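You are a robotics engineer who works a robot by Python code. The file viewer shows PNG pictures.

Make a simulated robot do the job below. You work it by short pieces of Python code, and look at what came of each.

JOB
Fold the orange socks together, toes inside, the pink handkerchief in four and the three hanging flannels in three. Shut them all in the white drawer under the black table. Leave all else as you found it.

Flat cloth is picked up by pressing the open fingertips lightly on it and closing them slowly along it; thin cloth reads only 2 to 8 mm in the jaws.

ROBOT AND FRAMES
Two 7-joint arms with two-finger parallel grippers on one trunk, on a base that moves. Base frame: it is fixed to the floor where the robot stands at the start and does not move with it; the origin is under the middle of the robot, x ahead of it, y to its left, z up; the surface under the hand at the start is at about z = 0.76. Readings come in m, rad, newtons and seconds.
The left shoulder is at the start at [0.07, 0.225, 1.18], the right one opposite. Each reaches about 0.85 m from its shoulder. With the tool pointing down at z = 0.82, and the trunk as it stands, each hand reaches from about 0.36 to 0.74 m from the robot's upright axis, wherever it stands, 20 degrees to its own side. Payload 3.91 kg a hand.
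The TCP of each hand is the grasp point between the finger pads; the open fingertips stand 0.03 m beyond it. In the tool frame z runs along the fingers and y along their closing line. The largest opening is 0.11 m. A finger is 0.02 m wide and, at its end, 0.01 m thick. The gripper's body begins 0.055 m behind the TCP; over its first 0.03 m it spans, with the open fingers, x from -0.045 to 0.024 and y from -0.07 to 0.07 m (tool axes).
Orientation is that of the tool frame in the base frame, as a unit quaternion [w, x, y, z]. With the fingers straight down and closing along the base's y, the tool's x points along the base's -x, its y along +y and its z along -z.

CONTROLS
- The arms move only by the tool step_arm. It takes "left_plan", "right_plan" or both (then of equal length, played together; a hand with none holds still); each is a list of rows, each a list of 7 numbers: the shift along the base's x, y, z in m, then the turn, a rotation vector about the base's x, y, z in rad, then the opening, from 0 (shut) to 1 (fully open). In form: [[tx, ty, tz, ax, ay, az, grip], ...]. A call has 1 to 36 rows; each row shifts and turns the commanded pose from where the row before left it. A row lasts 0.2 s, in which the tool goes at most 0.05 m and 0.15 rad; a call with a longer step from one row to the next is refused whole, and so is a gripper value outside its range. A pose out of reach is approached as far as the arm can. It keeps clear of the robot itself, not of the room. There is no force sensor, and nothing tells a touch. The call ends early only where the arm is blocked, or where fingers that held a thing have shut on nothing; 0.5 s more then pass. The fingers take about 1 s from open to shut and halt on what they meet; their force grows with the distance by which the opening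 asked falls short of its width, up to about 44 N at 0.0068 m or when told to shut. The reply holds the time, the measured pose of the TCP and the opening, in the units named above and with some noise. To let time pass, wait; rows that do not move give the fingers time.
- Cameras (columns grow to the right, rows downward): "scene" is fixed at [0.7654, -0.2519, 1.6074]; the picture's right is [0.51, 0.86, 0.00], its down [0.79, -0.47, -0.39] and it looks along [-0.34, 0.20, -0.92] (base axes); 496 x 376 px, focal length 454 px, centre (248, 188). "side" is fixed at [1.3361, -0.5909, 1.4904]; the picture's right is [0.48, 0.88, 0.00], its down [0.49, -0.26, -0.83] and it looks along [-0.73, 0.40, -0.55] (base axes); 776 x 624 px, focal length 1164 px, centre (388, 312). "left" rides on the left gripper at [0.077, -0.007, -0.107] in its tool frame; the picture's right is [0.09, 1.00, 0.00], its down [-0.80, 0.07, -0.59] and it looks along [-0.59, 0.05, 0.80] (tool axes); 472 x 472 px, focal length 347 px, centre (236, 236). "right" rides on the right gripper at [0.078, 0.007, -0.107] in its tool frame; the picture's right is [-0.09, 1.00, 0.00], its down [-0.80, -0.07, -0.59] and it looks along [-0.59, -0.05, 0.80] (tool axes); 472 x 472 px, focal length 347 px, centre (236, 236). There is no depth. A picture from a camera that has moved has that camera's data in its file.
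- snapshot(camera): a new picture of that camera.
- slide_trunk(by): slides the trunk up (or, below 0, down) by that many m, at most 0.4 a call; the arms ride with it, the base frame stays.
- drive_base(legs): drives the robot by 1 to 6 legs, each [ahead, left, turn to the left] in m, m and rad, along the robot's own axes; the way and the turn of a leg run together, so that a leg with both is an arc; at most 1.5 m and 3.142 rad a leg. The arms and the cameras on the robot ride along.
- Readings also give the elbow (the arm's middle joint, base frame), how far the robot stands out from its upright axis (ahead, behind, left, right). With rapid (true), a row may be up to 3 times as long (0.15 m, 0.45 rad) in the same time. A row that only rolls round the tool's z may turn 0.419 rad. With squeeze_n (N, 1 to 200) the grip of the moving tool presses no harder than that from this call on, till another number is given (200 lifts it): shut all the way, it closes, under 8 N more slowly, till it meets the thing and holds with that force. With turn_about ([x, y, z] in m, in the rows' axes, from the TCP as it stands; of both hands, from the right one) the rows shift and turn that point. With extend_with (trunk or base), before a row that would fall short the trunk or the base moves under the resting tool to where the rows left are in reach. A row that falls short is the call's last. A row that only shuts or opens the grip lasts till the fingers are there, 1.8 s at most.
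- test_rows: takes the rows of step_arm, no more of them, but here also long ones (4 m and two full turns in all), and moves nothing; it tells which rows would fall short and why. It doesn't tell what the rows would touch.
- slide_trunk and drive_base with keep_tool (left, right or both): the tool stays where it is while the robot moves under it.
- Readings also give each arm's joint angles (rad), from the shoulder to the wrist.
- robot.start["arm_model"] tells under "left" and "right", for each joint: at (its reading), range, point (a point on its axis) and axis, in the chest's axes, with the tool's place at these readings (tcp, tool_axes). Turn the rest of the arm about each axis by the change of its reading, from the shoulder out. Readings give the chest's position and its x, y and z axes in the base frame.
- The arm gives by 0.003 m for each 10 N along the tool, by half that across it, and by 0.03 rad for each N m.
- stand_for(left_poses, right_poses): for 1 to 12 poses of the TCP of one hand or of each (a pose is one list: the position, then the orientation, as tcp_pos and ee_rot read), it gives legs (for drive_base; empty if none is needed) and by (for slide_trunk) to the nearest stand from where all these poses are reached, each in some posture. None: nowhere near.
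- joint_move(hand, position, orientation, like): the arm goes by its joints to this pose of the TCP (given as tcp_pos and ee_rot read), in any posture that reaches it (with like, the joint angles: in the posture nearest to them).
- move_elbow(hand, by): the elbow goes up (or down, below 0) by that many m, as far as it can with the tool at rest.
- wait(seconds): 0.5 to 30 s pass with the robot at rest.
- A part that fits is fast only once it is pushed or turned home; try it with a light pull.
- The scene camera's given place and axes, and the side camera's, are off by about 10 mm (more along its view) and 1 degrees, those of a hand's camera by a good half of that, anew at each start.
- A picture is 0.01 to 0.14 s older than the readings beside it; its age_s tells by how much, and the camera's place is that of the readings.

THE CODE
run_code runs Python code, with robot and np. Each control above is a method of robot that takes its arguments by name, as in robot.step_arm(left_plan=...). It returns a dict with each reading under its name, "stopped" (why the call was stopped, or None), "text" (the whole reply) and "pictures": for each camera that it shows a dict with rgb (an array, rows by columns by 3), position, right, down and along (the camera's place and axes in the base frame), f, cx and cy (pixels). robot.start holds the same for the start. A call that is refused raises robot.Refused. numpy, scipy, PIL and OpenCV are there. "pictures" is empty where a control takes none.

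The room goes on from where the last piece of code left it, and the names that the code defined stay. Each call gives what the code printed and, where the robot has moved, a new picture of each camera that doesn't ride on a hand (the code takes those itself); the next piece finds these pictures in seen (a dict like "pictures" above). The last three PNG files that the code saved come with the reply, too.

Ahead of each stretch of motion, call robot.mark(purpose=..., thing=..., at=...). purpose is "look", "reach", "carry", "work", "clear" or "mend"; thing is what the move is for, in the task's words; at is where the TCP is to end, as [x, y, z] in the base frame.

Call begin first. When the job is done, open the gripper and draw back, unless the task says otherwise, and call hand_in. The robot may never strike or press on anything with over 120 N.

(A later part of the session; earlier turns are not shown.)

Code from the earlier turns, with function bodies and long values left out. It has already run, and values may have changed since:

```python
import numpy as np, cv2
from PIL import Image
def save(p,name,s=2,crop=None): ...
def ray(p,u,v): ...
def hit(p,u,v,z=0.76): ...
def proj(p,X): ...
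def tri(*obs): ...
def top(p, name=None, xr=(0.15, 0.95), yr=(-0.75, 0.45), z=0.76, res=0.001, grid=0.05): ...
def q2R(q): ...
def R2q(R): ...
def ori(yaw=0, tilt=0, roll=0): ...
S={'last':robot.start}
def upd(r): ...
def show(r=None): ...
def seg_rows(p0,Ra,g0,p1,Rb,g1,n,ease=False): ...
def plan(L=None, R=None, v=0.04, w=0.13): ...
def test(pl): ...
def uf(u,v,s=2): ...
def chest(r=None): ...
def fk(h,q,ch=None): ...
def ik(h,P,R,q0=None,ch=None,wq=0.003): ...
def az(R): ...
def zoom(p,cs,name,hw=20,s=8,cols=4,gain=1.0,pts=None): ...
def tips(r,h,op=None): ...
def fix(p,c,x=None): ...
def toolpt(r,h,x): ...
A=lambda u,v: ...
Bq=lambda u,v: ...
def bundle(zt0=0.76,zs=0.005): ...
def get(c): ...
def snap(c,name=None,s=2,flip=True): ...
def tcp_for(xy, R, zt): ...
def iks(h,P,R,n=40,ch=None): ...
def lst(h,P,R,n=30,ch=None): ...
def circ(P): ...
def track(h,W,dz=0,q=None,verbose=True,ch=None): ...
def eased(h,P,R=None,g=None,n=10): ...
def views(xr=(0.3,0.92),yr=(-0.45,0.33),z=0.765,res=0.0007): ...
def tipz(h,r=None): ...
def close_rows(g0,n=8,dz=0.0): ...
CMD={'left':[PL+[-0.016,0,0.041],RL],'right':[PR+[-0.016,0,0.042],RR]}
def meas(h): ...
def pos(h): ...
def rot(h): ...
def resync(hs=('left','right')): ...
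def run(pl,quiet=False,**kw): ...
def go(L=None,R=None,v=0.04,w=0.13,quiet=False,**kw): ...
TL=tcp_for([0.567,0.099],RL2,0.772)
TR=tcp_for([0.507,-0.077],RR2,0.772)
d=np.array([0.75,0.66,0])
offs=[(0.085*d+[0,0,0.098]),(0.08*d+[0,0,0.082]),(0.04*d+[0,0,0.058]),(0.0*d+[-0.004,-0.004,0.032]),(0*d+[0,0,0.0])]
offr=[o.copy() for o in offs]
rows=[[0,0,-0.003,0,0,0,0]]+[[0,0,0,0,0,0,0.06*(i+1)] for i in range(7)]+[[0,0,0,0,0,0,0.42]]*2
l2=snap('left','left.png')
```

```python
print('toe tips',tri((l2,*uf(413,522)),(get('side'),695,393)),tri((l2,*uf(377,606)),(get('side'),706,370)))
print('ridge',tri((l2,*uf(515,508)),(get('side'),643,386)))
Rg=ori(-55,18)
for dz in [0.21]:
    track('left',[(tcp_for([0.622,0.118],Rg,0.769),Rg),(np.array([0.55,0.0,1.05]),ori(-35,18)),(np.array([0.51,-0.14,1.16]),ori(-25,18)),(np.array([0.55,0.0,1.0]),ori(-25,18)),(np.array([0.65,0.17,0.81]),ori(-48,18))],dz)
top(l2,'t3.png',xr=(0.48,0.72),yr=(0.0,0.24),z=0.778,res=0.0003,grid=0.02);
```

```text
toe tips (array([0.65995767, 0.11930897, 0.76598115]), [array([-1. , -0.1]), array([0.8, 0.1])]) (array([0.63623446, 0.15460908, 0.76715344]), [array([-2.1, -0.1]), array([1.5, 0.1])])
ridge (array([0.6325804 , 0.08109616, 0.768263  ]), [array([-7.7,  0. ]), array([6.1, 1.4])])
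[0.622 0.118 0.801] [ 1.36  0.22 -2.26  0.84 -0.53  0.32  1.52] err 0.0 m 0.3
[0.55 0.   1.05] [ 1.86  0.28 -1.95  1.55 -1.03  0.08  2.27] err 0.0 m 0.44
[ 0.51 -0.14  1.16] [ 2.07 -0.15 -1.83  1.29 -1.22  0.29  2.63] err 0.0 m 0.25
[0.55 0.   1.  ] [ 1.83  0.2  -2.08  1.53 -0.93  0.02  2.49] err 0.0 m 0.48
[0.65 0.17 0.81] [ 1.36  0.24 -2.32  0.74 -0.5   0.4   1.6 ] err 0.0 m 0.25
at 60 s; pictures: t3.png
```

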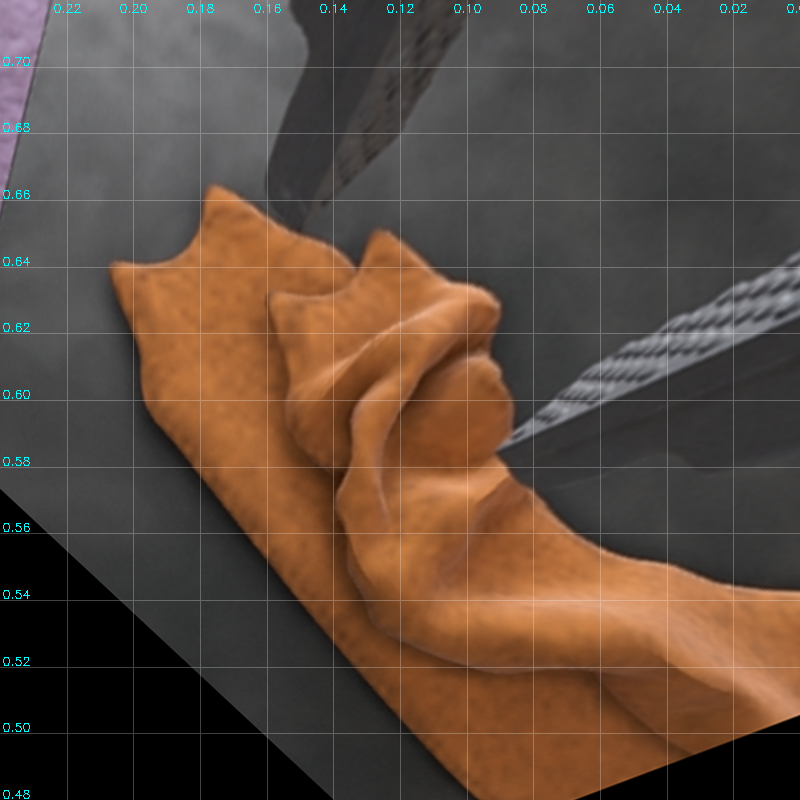

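```python
Pg=tcp_for([0.625,0.121],Rg,0.7685)
robot.mark(purpose='mend',thing='upper orange sock',at=[float(x) for x in Pg])
go(L=[(Pg+[0,0.0,0.035],Rg,0.24)],R=[([0.46,-0.33,0.88],ori(8,0),0.42)],quiet=True)
def trunk(by,keep=None):
    z0=S['last']['chest position'][2];m0={h:meas(h)[0] for h in CMD}
    r=upd(robot.slide_trunk(by=by,**({'keep_tool':keep} if keep else {})))
    if r['stopped']: print('STOPPED',r['stopped'],r['text'])
    resync();show()
trunk(0.21,'both')
go(L=[(Pg+[0,0,0.01],Rg,0.24,0.015),(Pg,Rg,0.24,0.005)])
run({'left_plan':close_rows(0.24,5)})
go(L=[(Pg+[-0.02,-0.02,0.05],Rg,0,0.015)])
l2=snap('left','left.png')
```

```text
left [0.6245 0.1201 0.8342] yaw/tilt/roll [-55.2  18.2  -0.2] open 0.0266 J [ 1.46  0.29 -2.26  1.   -0.56  0.29  1.54] elb [0.359, 0.297, 1.253]
right [ 0.4601 -0.3315  0.8768] yaw/tilt/roll [8.4 0.1 0.3] open 0.0467 J [ 1.72  0.93 -2.33  1.66 -0.93  0.04  2.13] elb [0.26, -0.457, 1.313]
base [-0.001, 0.0024, 0.006] chest z 1.2973 t 65.4 stopped None
left lag mm [-0.1 -0.1  0.4] tipz 0.7688
left [0.625  0.1207 0.8005] yaw/tilt/roll [-54.8  17.9   0.2] open 0.0266 J [ 1.32  0.26 -2.15  0.85 -0.6   0.26  1.42] elb [0.353, 0.285, 1.218]
right [ 0.4603 -0.3318  0.8776] yaw/tilt/roll [8.4 0.1 0.3] open 0.0467 J [ 1.72  0.93 -2.33  1.65 -0.92  0.04  2.13] elb [0.261, -0.457, 1.315]
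base [-0.001, 0.0024, 0.006] chest z 1.3004 t 66.7 stopped None
left lag mm [ 0.2 -0.1  0.6] tipz 0.769
left [0.6253 0.1207 0.8007] yaw/tilt/roll [-54.9  18.    0.3] open 0.0015 J [ 1.32  0.26 -2.14  0.85 -0.6   0.26  1.42] elb [0.353, 0.285, 1.218]
right [ 0.4604 -0.3318  0.8778] yaw/tilt/roll [8.4 0.1 0.3] open 0.0467 J [ 1.72  0.93 -2.33  1.65 -0.92  0.04  2.13] elb [0.261, -0.457, 1.315]
base [-0.001, 0.0024, 0.006] chest z 1.3004 t 69.3 stopped None
left lag mm [-0.4 -0.2  1.4] tipz 0.8198
left [0.6047 0.1006 0.8515] yaw/tilt/roll [-54.8  18.1   0.4] open 0.0015 J [ 1.44  0.36 -2.08  1.13 -0.69  0.14  1.49] elb [0.353, 0.315, 1.253]
right [ 0.4603 -0.3318  0.8779] yaw/tilt/roll [8.4 0.1 0.3] open 0.0467 J [ 1.72  0.93 -2.33  1.65 -0.92  0.04  2.13] elb [0.261, -0.457, 1.315]
base [-0.001, 0.0024, 0.006] chest z 1.3004 t 70.6 stopped None
at 71 s; pictures: scene, side, left.png
```

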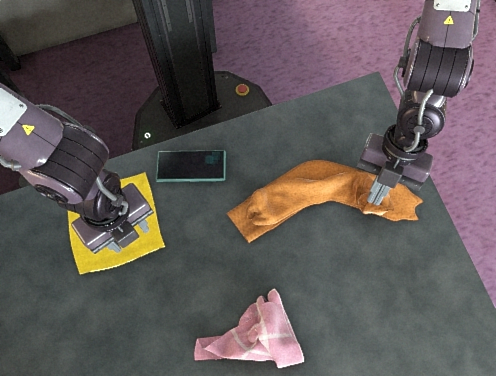

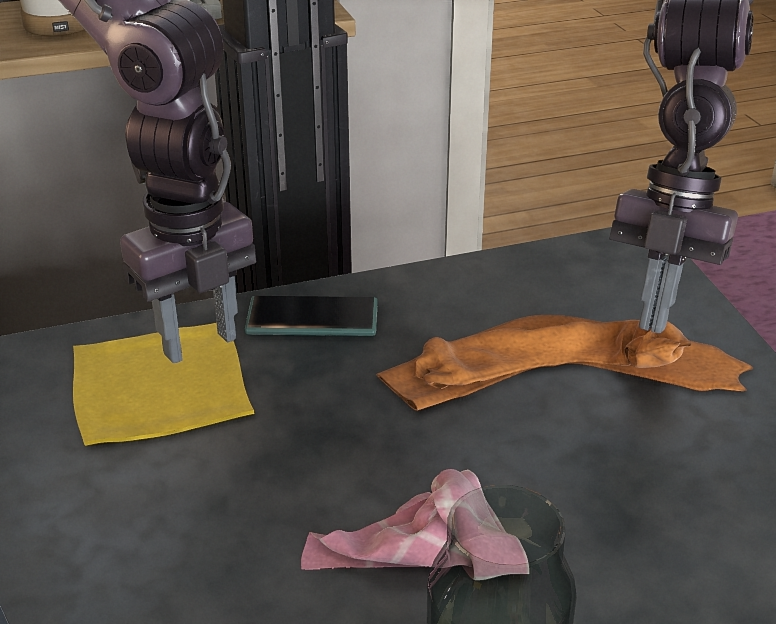

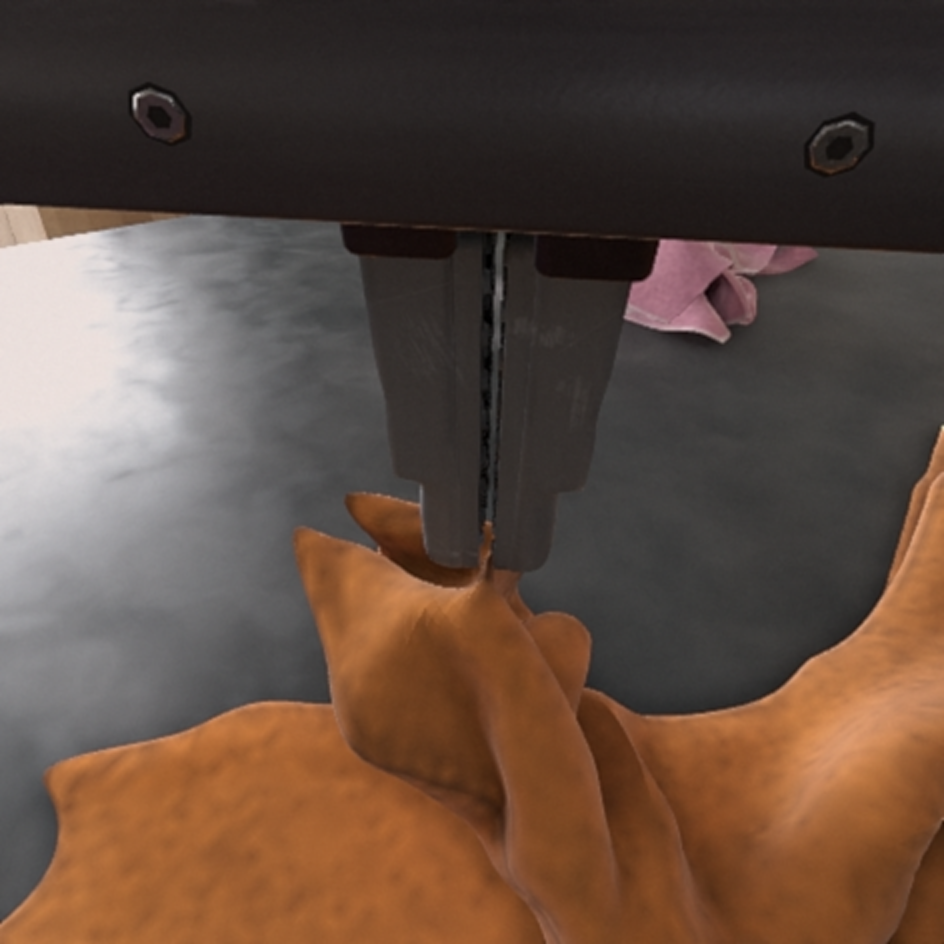

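```python
go(L=[([0.56,0.05,0.97],ori(-45,18),0),([0.535,-0.03,1.08],ori(-30,18),0),([0.53,-0.12,1.18],ori(-22,18),0)],v=0.03)
l2=snap('left','left.png');r2=snap('right','right.png')
```

```text
left lag mm [ 1.  -0.2  0.7] tipz 1.149
left [ 0.531  -0.1202  1.1807] yaw/tilt/roll [-21.9  18.1   0.2] open 0.0015 J [ 2.08 -0.1  -1.8   1.27 -1.27  0.3   2.61] elb [0.331, 0.176, 1.442]
right [ 0.4608 -0.3313  0.8778] yaw/tilt/roll [8.4 0.1 0.3] open 0.0467 J [ 1.72  0.92 -2.33  1.65 -0.92  0.04  2.13] elb [0.262, -0.456, 1.315]
base [-0.001, 0.0024, 0.006] chest z 1.3004 t 74.2 stopped None
at 76 s; pictures: scene, side, left.png, right.png
```

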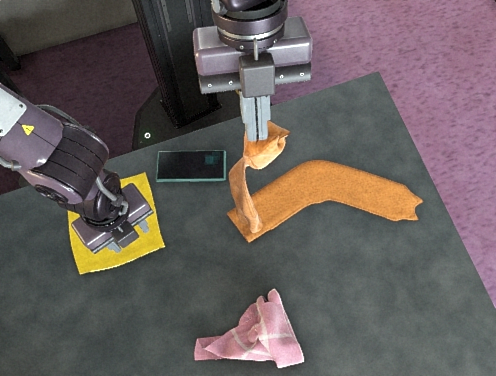

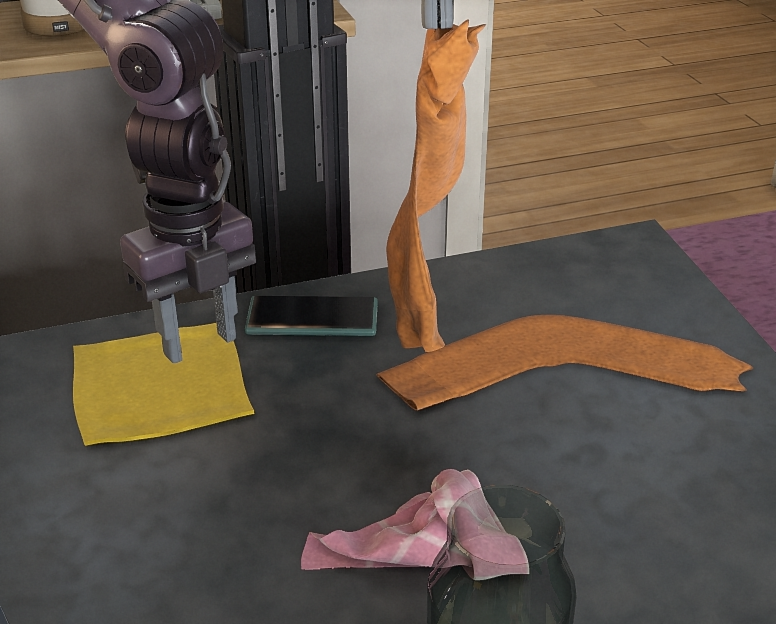

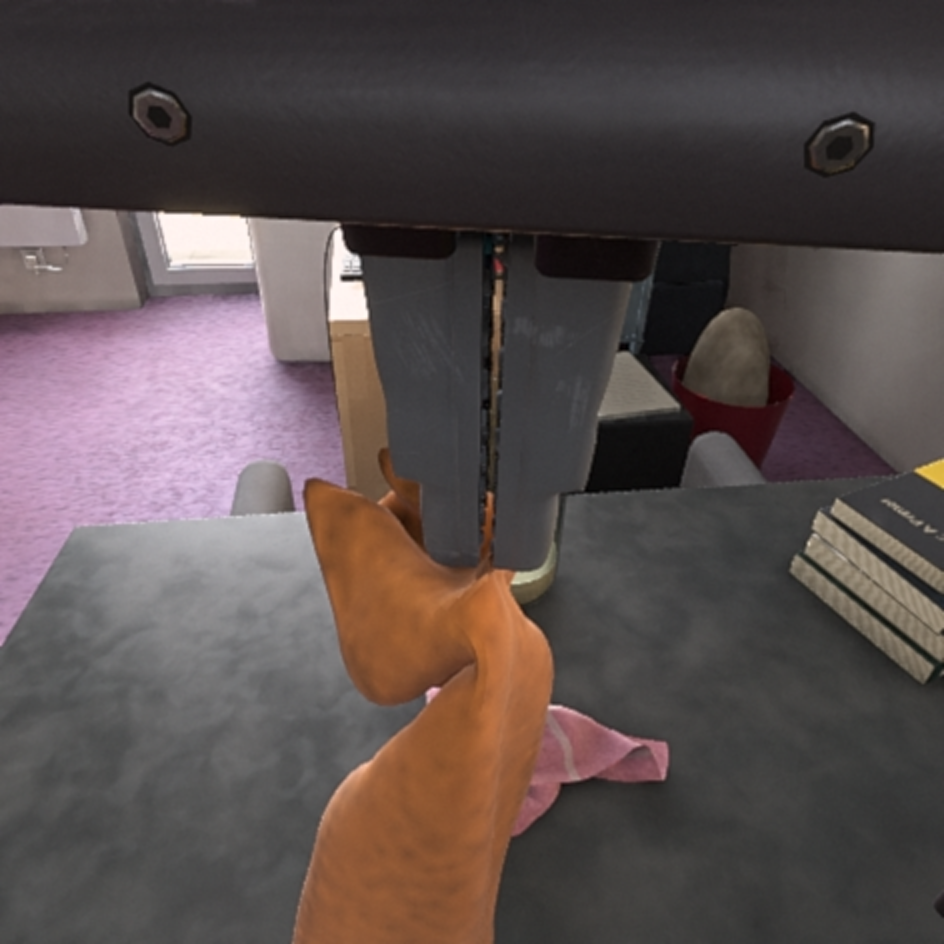

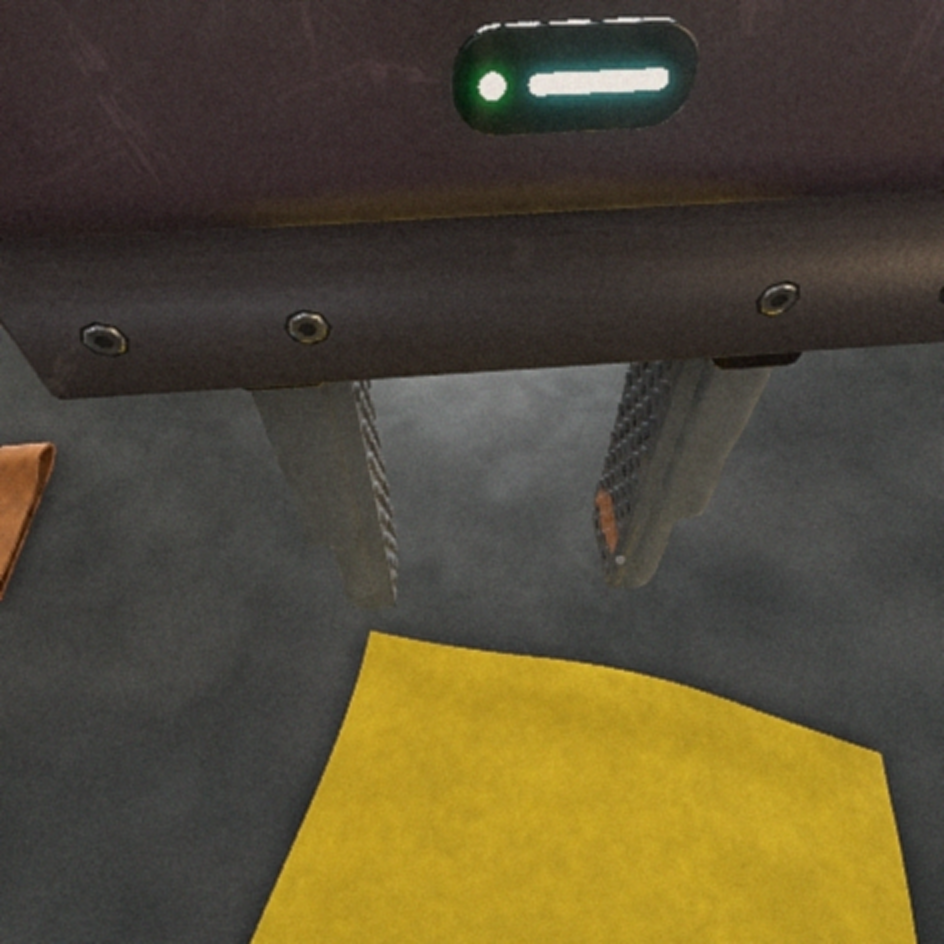

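```python
sc=get('scene');sd=get('side')
def crop(p,box,s,name=None,step=10):
    u0,v0,u1,v1=box;im=cv2.resize(np.ascontiguousarray(p['rgb'][v0:v1,u0:u1]),None,fx=s,fy=s,interpolation=cv2.INTER_CUBIC)
    for k in range(u0,u1):
        if k%step==0: cv2.line(im,(int((k-u0)*s),0),(int((k-u0)*s),6),(0,255,255),1);cv2.putText(im,str(k),(int((k-u0)*s)-10,18),0,0.35,(0,255,255),1)
    for k in range(v0,v1):
        if k%step==0: cv2.line(im,(0,int((k-v0)*s)),(6,int((k-v0)*s)),(0,255,255),1);cv2.putText(im,str(k),(8,int((k-v0)*s)+4),0,0.35,(0,255,255),1)
    if name: Image.fromarray(im).save(name)
    return im
crop(sd,(340,0,520,420),2.6,'z1.png',20);crop(sc,(200,105,320,255),7,'z2.png');
```

```text
at 76 s; pictures: z1.png, z2.png
```

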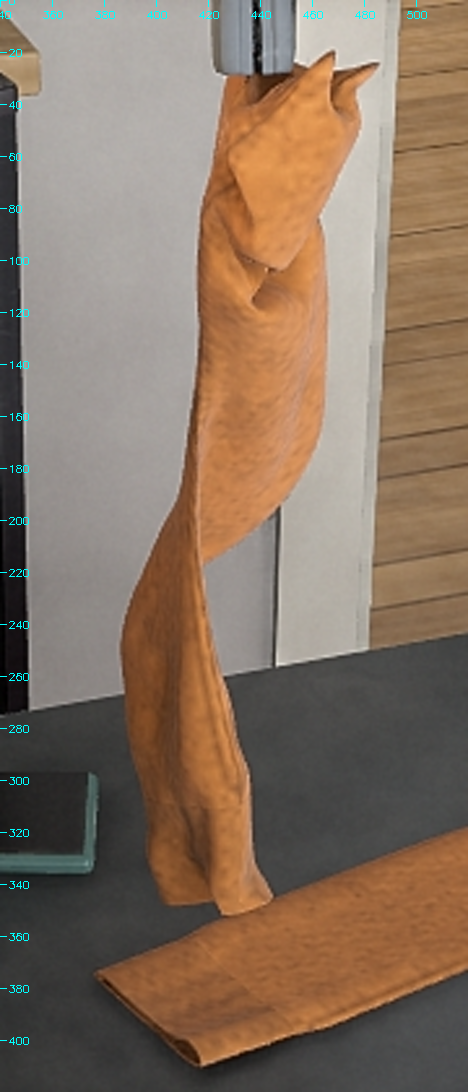

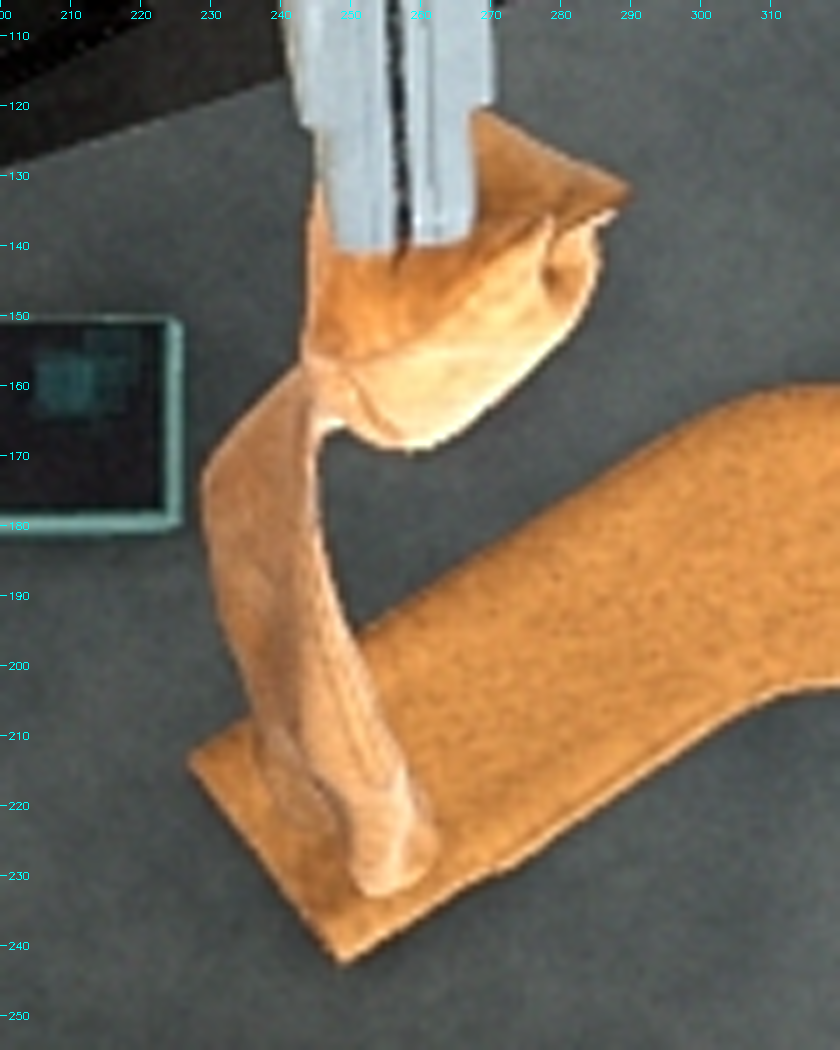

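```python
c1,e1=tri((sd,444,346),(sc,262,225));c2,e2=tri((sd,402,347),(sc,240,222));print(c1,e1,c2,e2)
cm=(c1+c2)/2;off=pos('left')-cm;print(cm,off)
zl=min(c1[2],c2[2])
P0_=np.array([0.508+off[0],-0.165+off[1],pos('left')[2]-(zl-0.768)])
print(P0_)
go(L=[(P0_+[0,-0.005,0.008],ori(-20,18),0,0.02),(P0_+[0.008,0.03,-0.008],None,0),(P0_+[0.035,0.10,-0.045],None,0),(P0_+[0.06,0.16,-0.095],None,0)],v=0.015)
sc=get('scene');sd=get('side')
crop(sd,(340,100,780,440),2.6,'z1.png',20);crop(sc,(200,105,440,255),5,'z2.png');
```

```text
[ 0.55117158 -0.11548773  0.83426484] [array([-0.1, -0. ]), array([ 0.1, -0. ])] [ 0.52347168 -0.14649795  0.82582596] [array([0.4, 0. ]), array([-0.2,  0. ])]
[ 0.53732163 -0.13099284  0.8300454 ] [-0.00732163  0.01099284  0.3499546 ]
[ 0.50067837 -0.15400716  1.12217404]
left lag mm [ 0.2 -0.1  0.8] tipz 0.9963
left [0.5609 0.0059 1.028 ] yaw/tilt/roll [-20.   17.8   0.2] open 0.0015 J [ 1.85  0.23 -2.    1.53 -1.03  0.02  2.54] elb [0.357, 0.277, 1.372]
right [ 0.4605 -0.3317  0.8779] yaw/tilt/roll [8.4 0.1 0.3] open 0.0467 J [ 1.72  0.93 -2.33  1.65 -0.92  0.04  2.13] elb [0.261, -0.457, 1.315]
base [-0.001, 0.0024, 0.006] chest z 1.2996 t 83.0 stopped None
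at 83 s; pictures: scene, side, z1.png, z2.png
```

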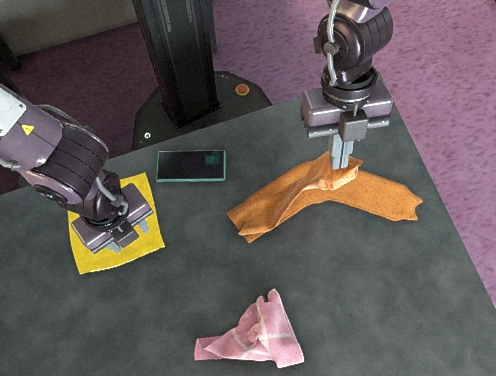

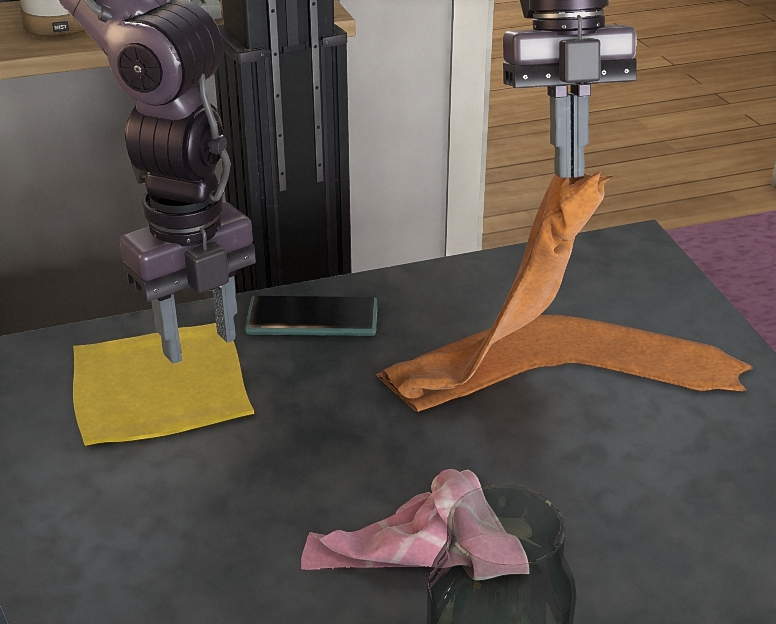

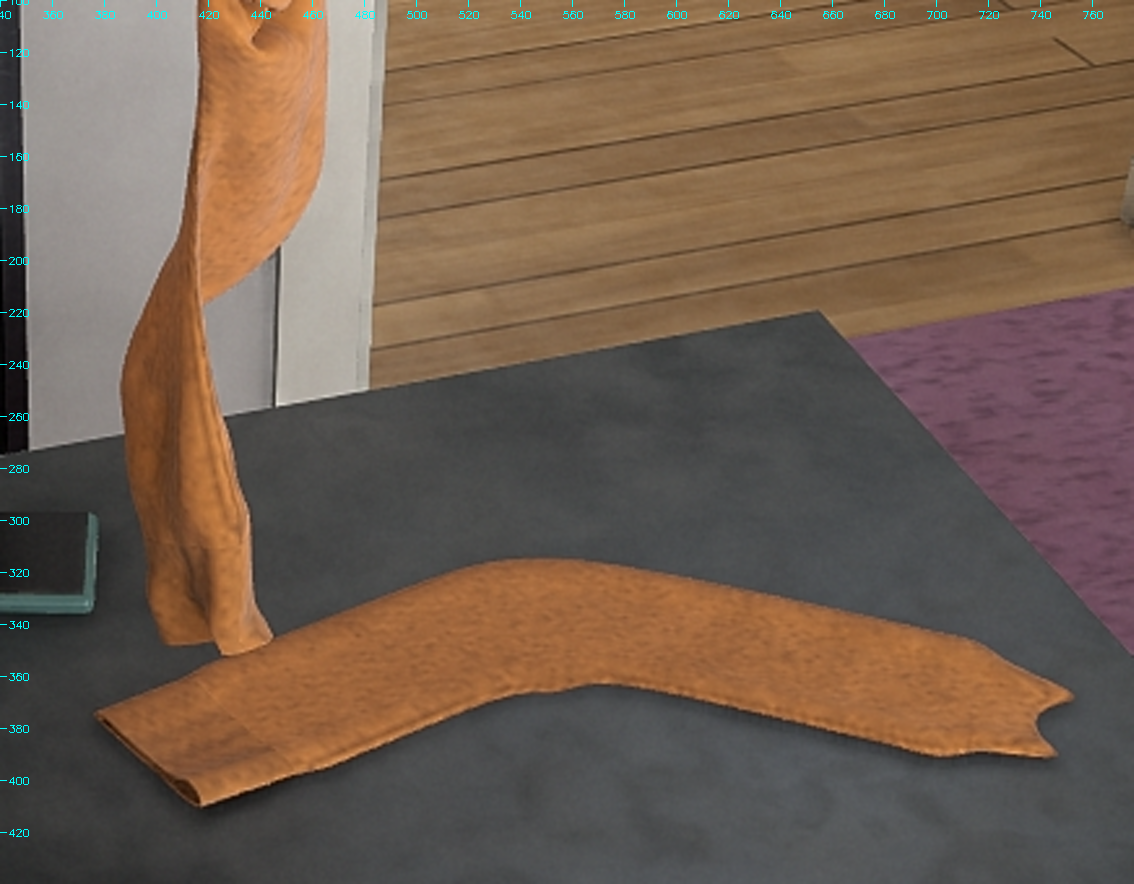

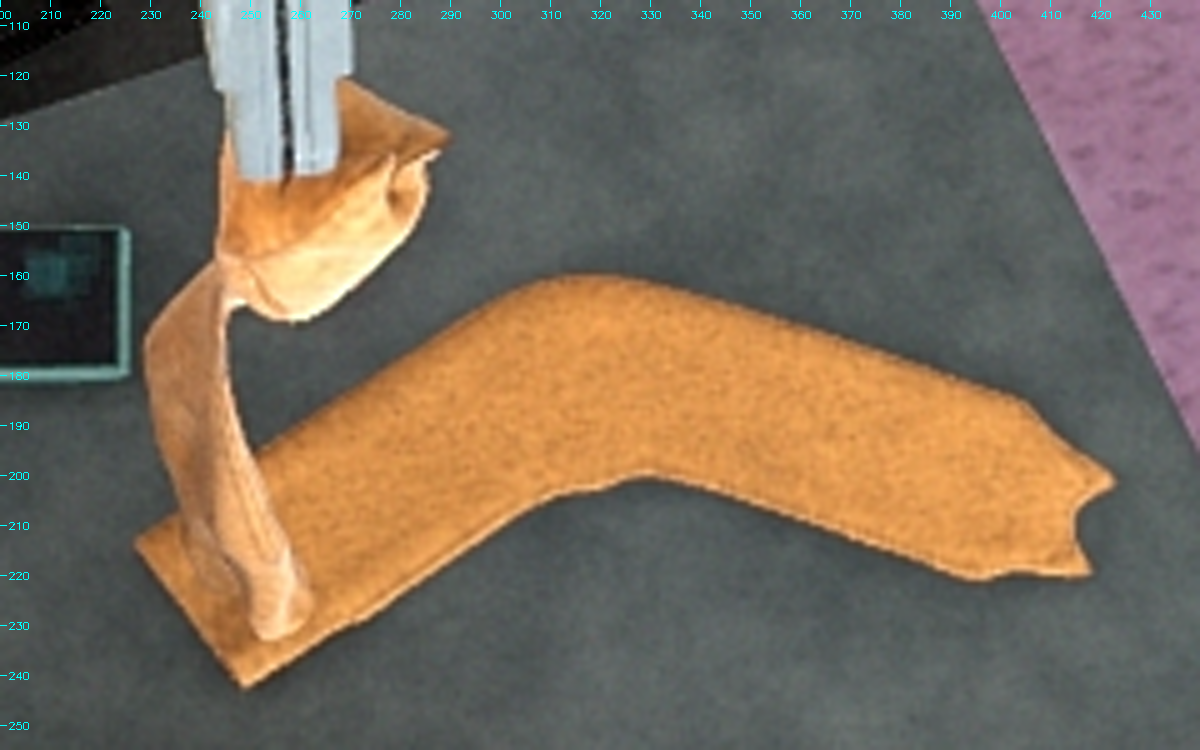

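```python
def get(c): return snap(c)
sc=get('scene');sd=get('side')
crop(sd,(340,150,780,440),2.6,'z1.png',20);crop(sc,(200,105,440,255),5,'z2.png');
```

```text
at 84 s; pictures: z1.png, z2.png
```

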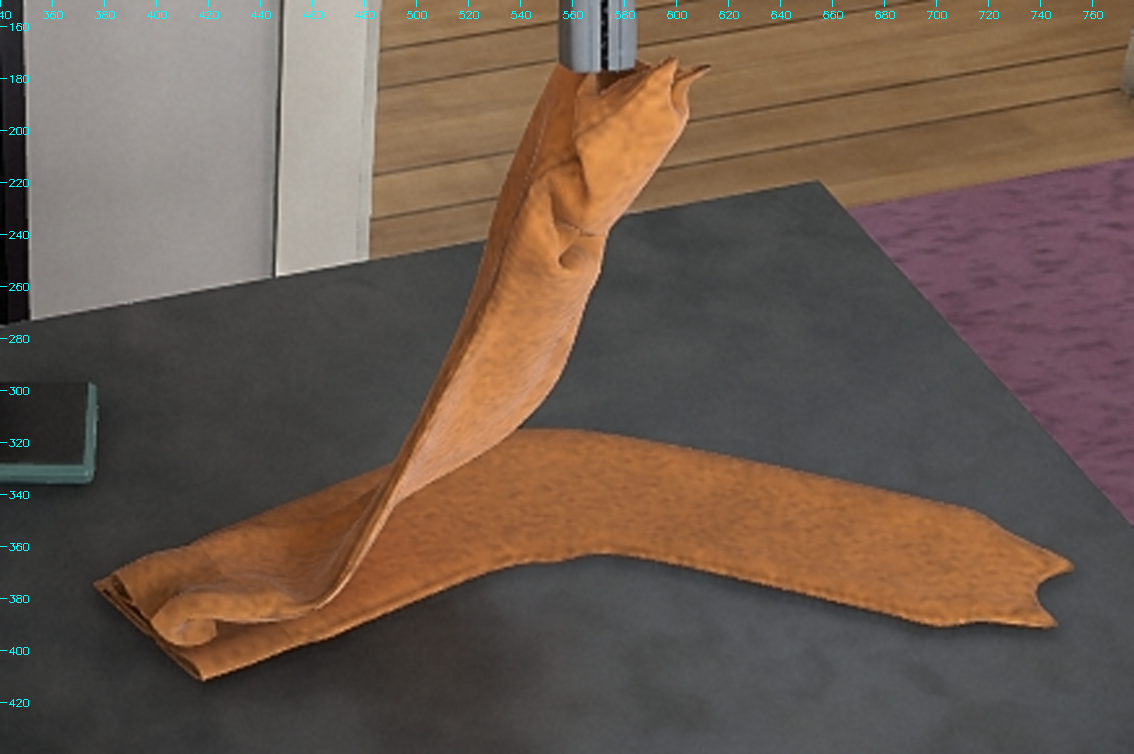

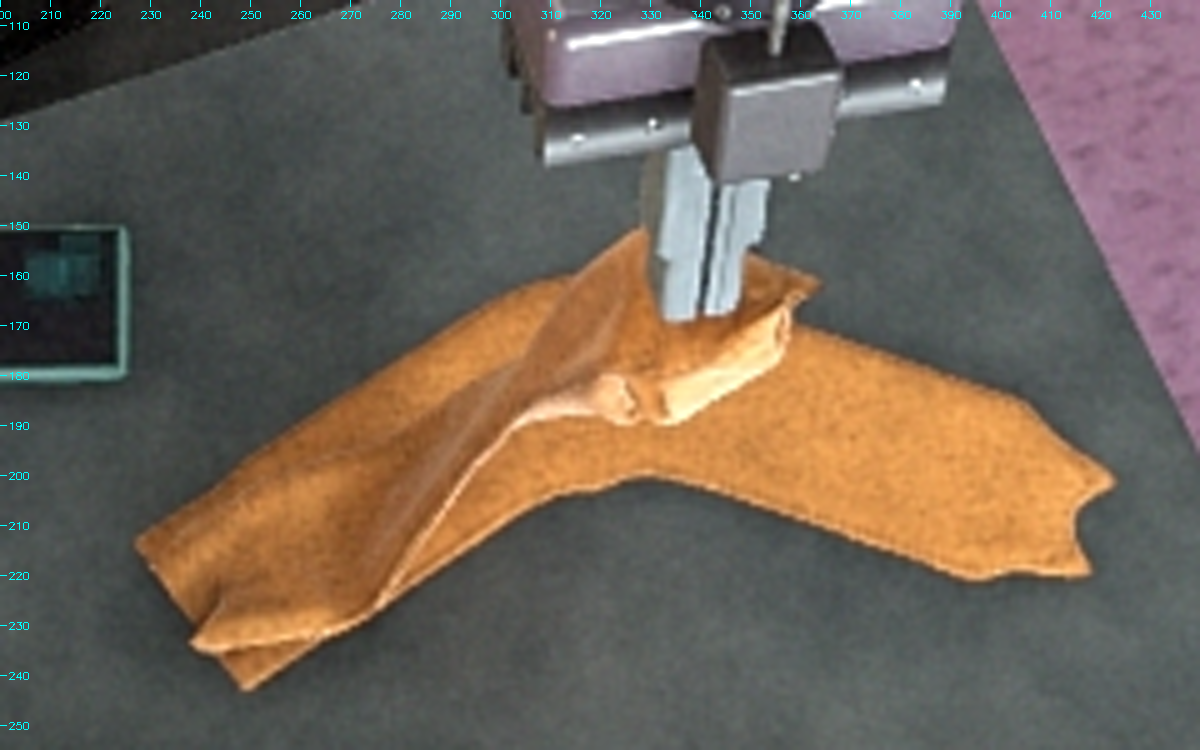

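```python
go(L=[([0.51,0.03,1.015],ori(-20,18),0),([0.485,0.06,0.975],ori(-25,18),0)],v=0.015)
sc=get('scene');sd=get('side')
crop(sd,(340,150,780,440),2.6,'z1.png',20);crop(sc,(200,105,440,255),5,'z2.png');l2=snap('left','left.png')
```

```text
left lag mm [ 0.3 -0.2  1.4] tipz 0.9447
left [0.4853 0.0598 0.9764] yaw/tilt/roll [-24.7  17.8   0.3] open 0.0015 J [ 1.82  0.45 -2.1   1.88 -0.93 -0.17  2.52] elb [0.341, 0.34, 1.3589]
right [ 0.4604 -0.3314  0.8781] yaw/tilt/roll [8.4 0.1 0.3] open 0.0467 J [ 1.72  0.93 -2.33  1.65 -0.92  0.04  2.13] elb [0.261, -0.457, 1.314]
base [-0.001, 0.0024, 0.006] chest z 1.2994 t 85.6 stopped None
at 86 s; pictures: scene, side, z1.png, z2.png, left.png
```

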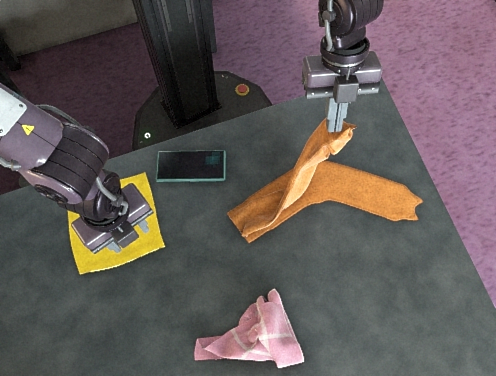

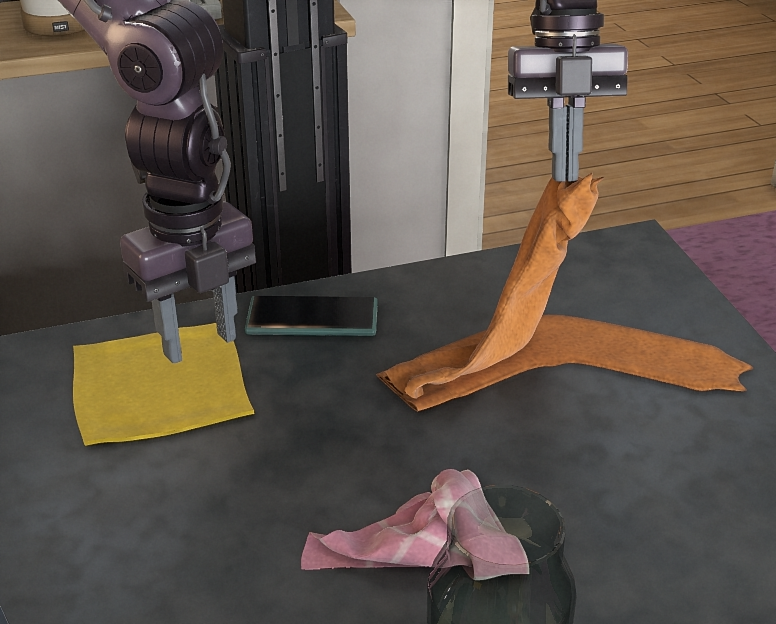

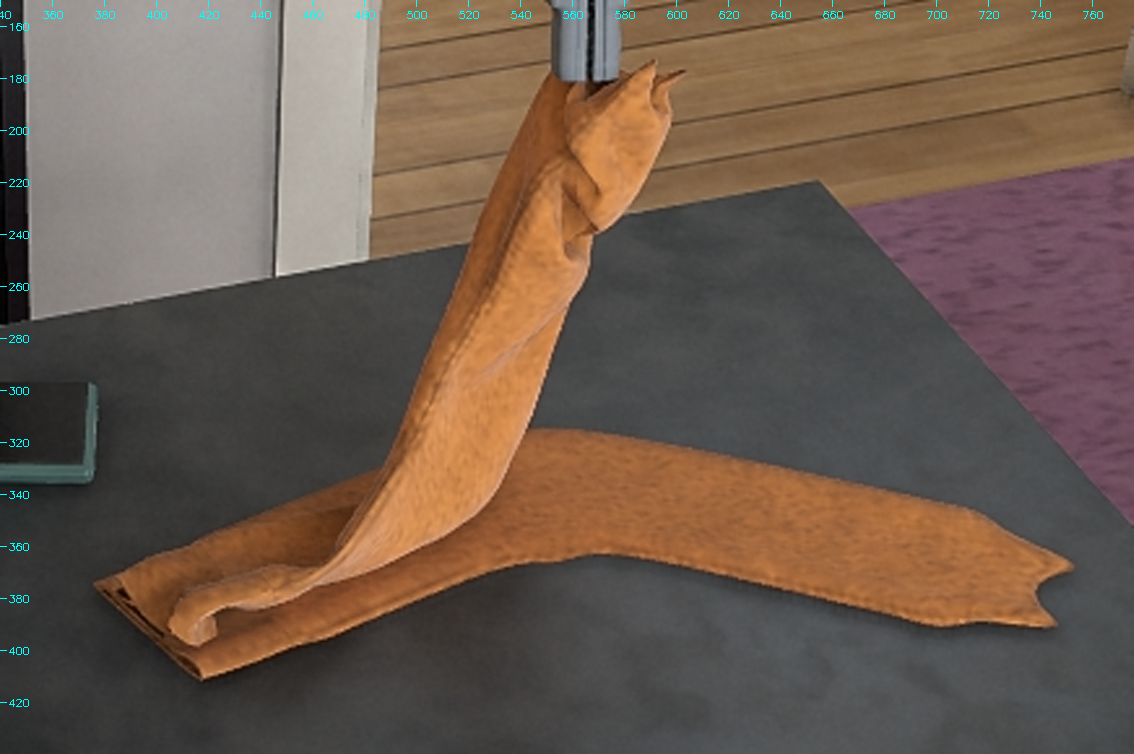

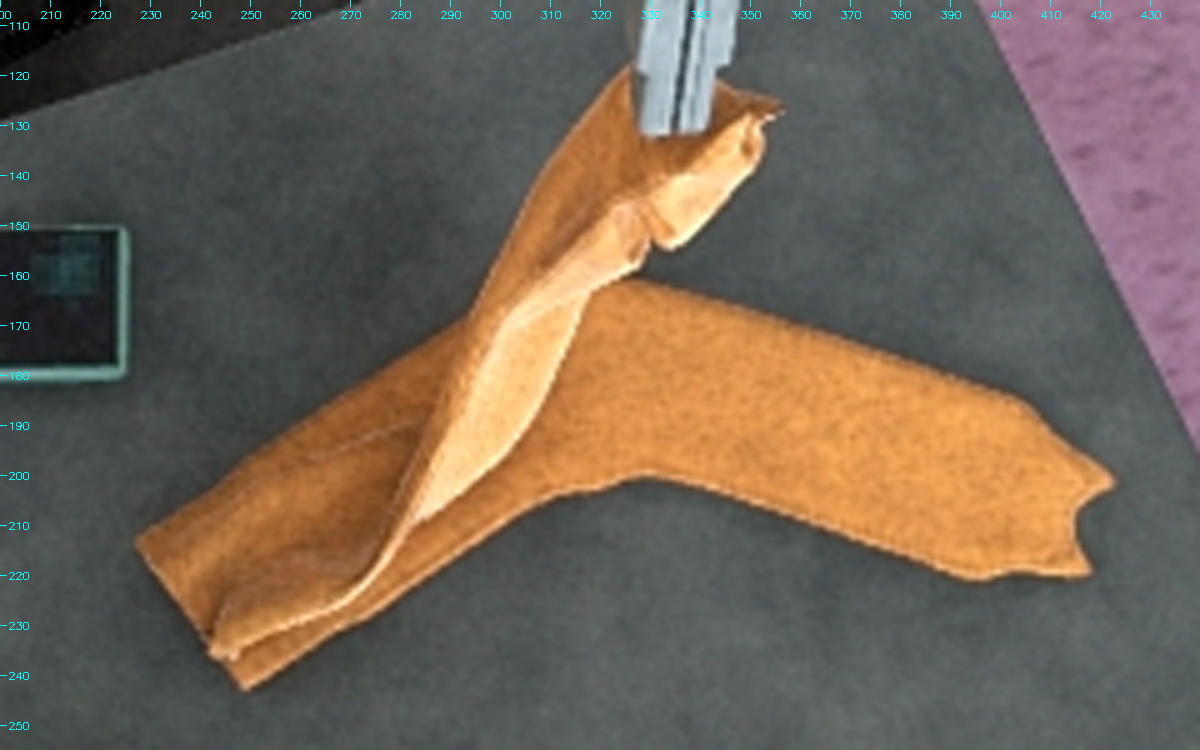

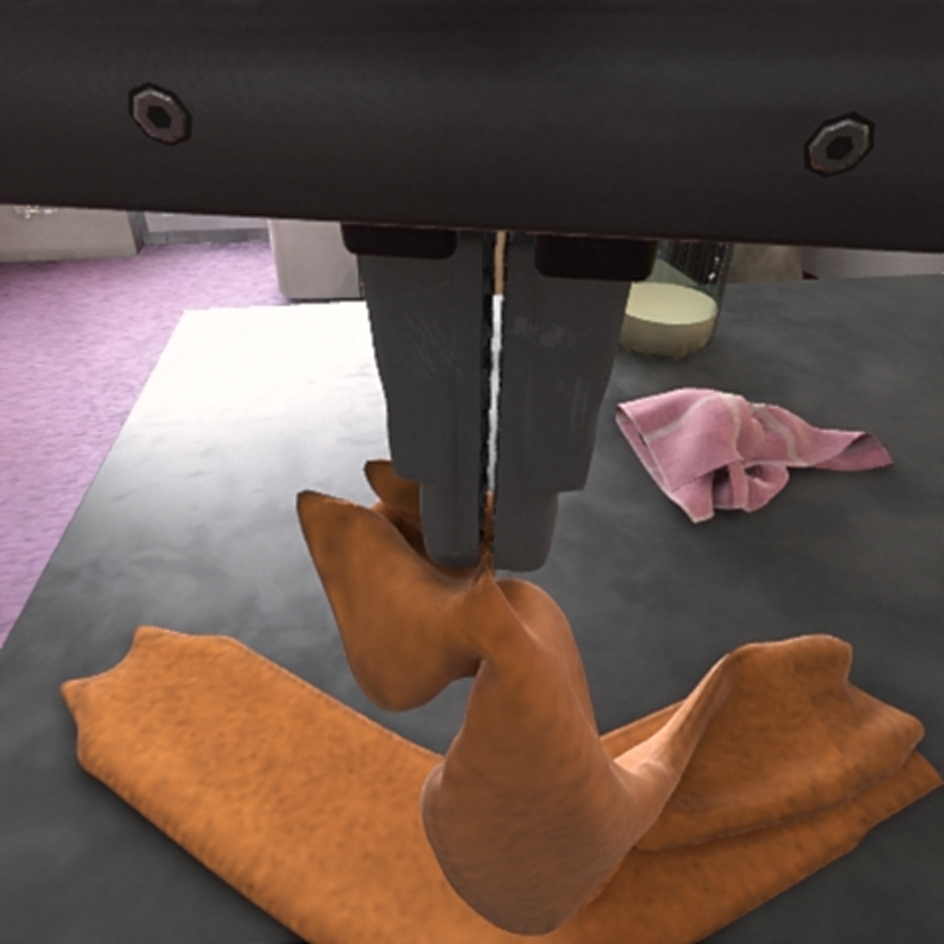

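```python
go(L=[([0.54,0.035,1.01],ori(-30,18),0),([0.625,0.05,0.975],ori(-45,18),0)],v=0.018)
sc=get('scene');sd=get('side')
crop(sd,(340,150,780,440),2.6,'z1.png',20);crop(sc,(200,105,440,255),5,'z2.png');l2=snap('left','left.png')
```

```text
left lag mm [0.5 0.3 1.6] tipz 0.9449
left [0.6255 0.0503 0.9766] yaw/tilt/roll [-44.6  18.    0.2] open 0.0015 J [ 1.76  0.26 -2.16  1.26 -0.78  0.23  1.9 ] elb [0.361, 0.286, 1.343]
right [ 0.4607 -0.3317  0.8777] yaw/tilt/roll [8.4 0.1 0.3] open 0.0467 J [ 1.72  0.93 -2.33  1.66 -0.92  0.04  2.13] elb [0.261, -0.457, 1.315]
base [-0.001, 0.0024, 0.006] chest z 1.2999 t 88.3 stopped None
at 89 s; pictures: scene, side, z1.png, z2.png, left.png
```

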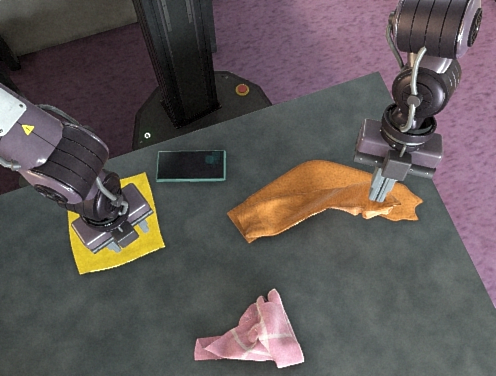

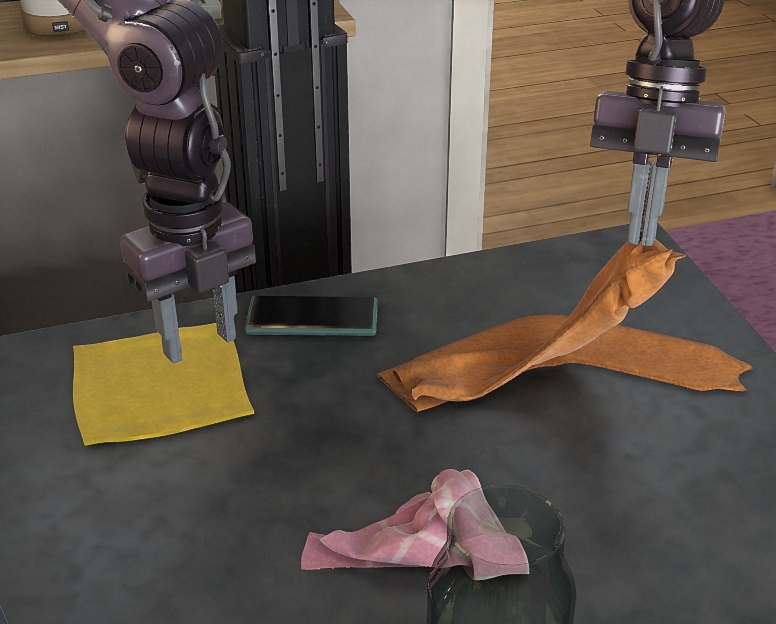

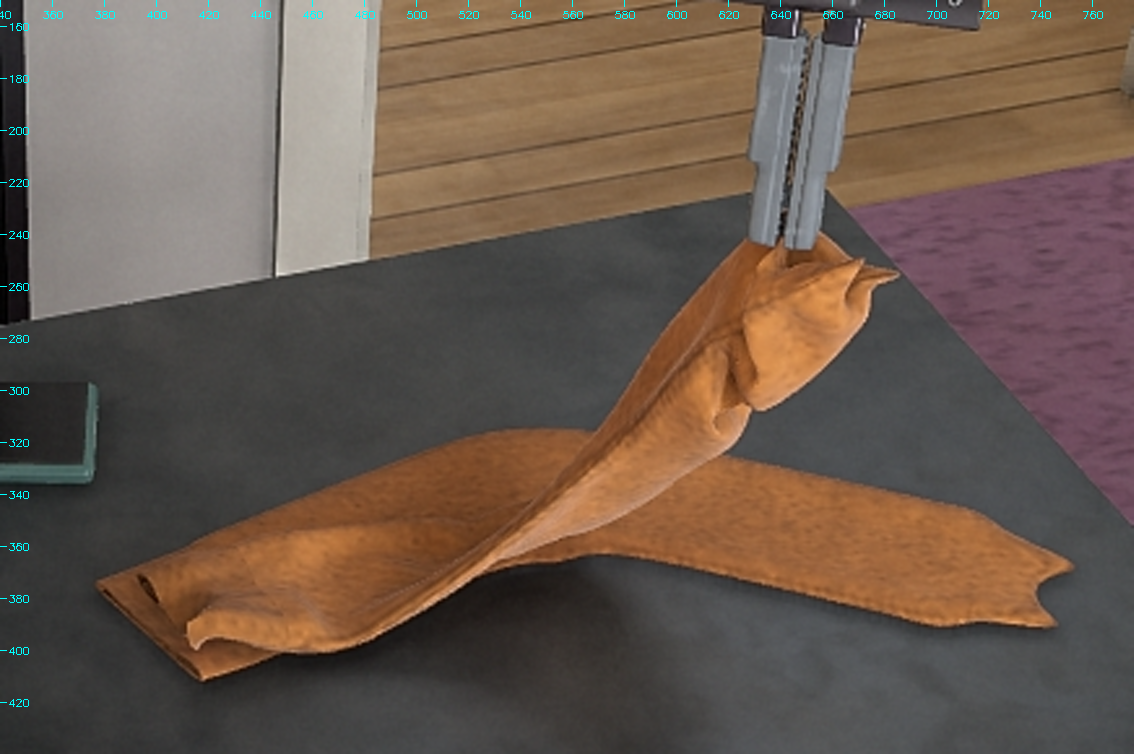

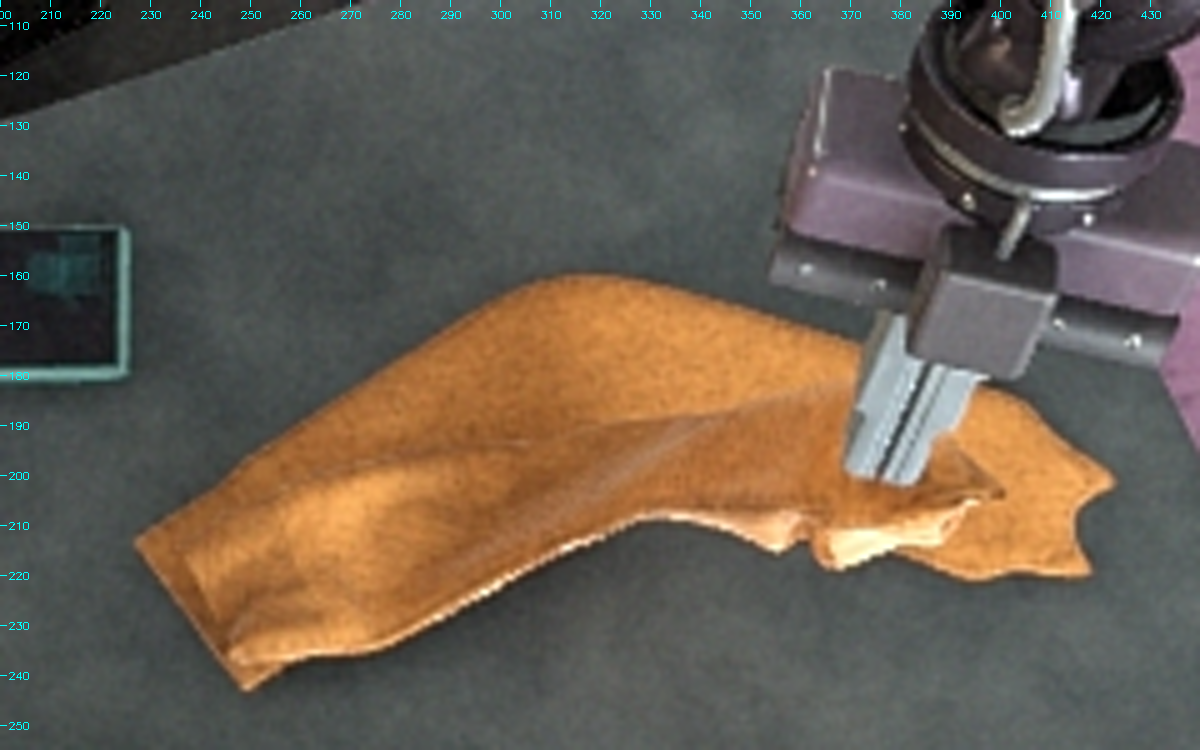

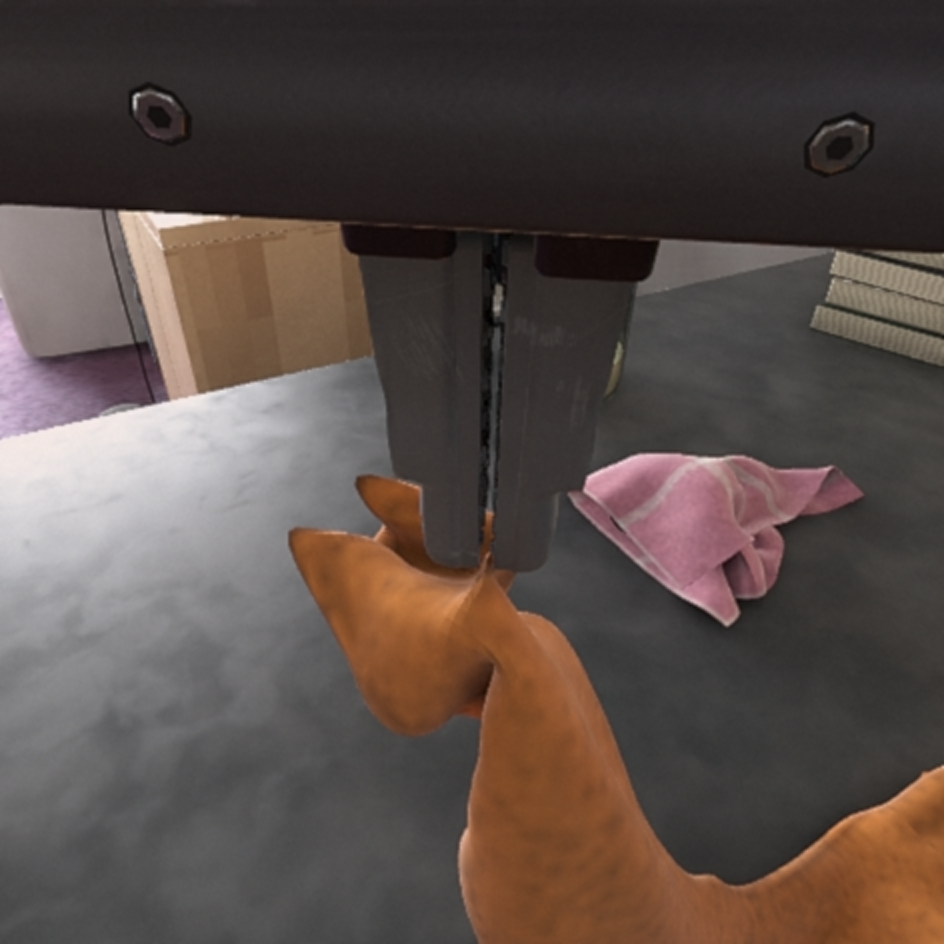

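```python
robot.mark(purpose='mend',thing='upper orange sock',at=[0.54,-0.125,0.80])
go(R=[([0.535,-0.14,0.855],ori(75,0),0.3)],w=0.14)
r2=snap('right','right.png');sc=get('scene');sd=get('side')
crop(sd,(350,300,540,430),6,'z1.png',20);
top(r2,'t3.png',xr=(0.44,0.64),yr=(-0.2,0.04),z=0.772,res=0.0003,grid=0.02);
```

```text
right lag mm [0.2 0.3 1. ] tipz 0.8259
left [0.6252 0.0508 0.9769] yaw/tilt/roll [-45.1  18.1   0.3] open 0.0015 J [ 1.78  0.25 -2.19  1.27 -0.76  0.25  1.92] elb [0.361, 0.284, 1.347]
right [ 0.5352 -0.1397  0.856 ] yaw/tilt/roll [74.8 -0.   0.2] open 0.0346 J [ 1.57  0.32 -2.22  1.3  -0.93  0.16  1.29] elb [0.36, -0.305, 1.287]
base [-0.001, 0.0024, 0.006] chest z 1.2986 t 91.5 stopped None
at 92 s; pictures: scene, side, right.png, z1.png, t3.png
```

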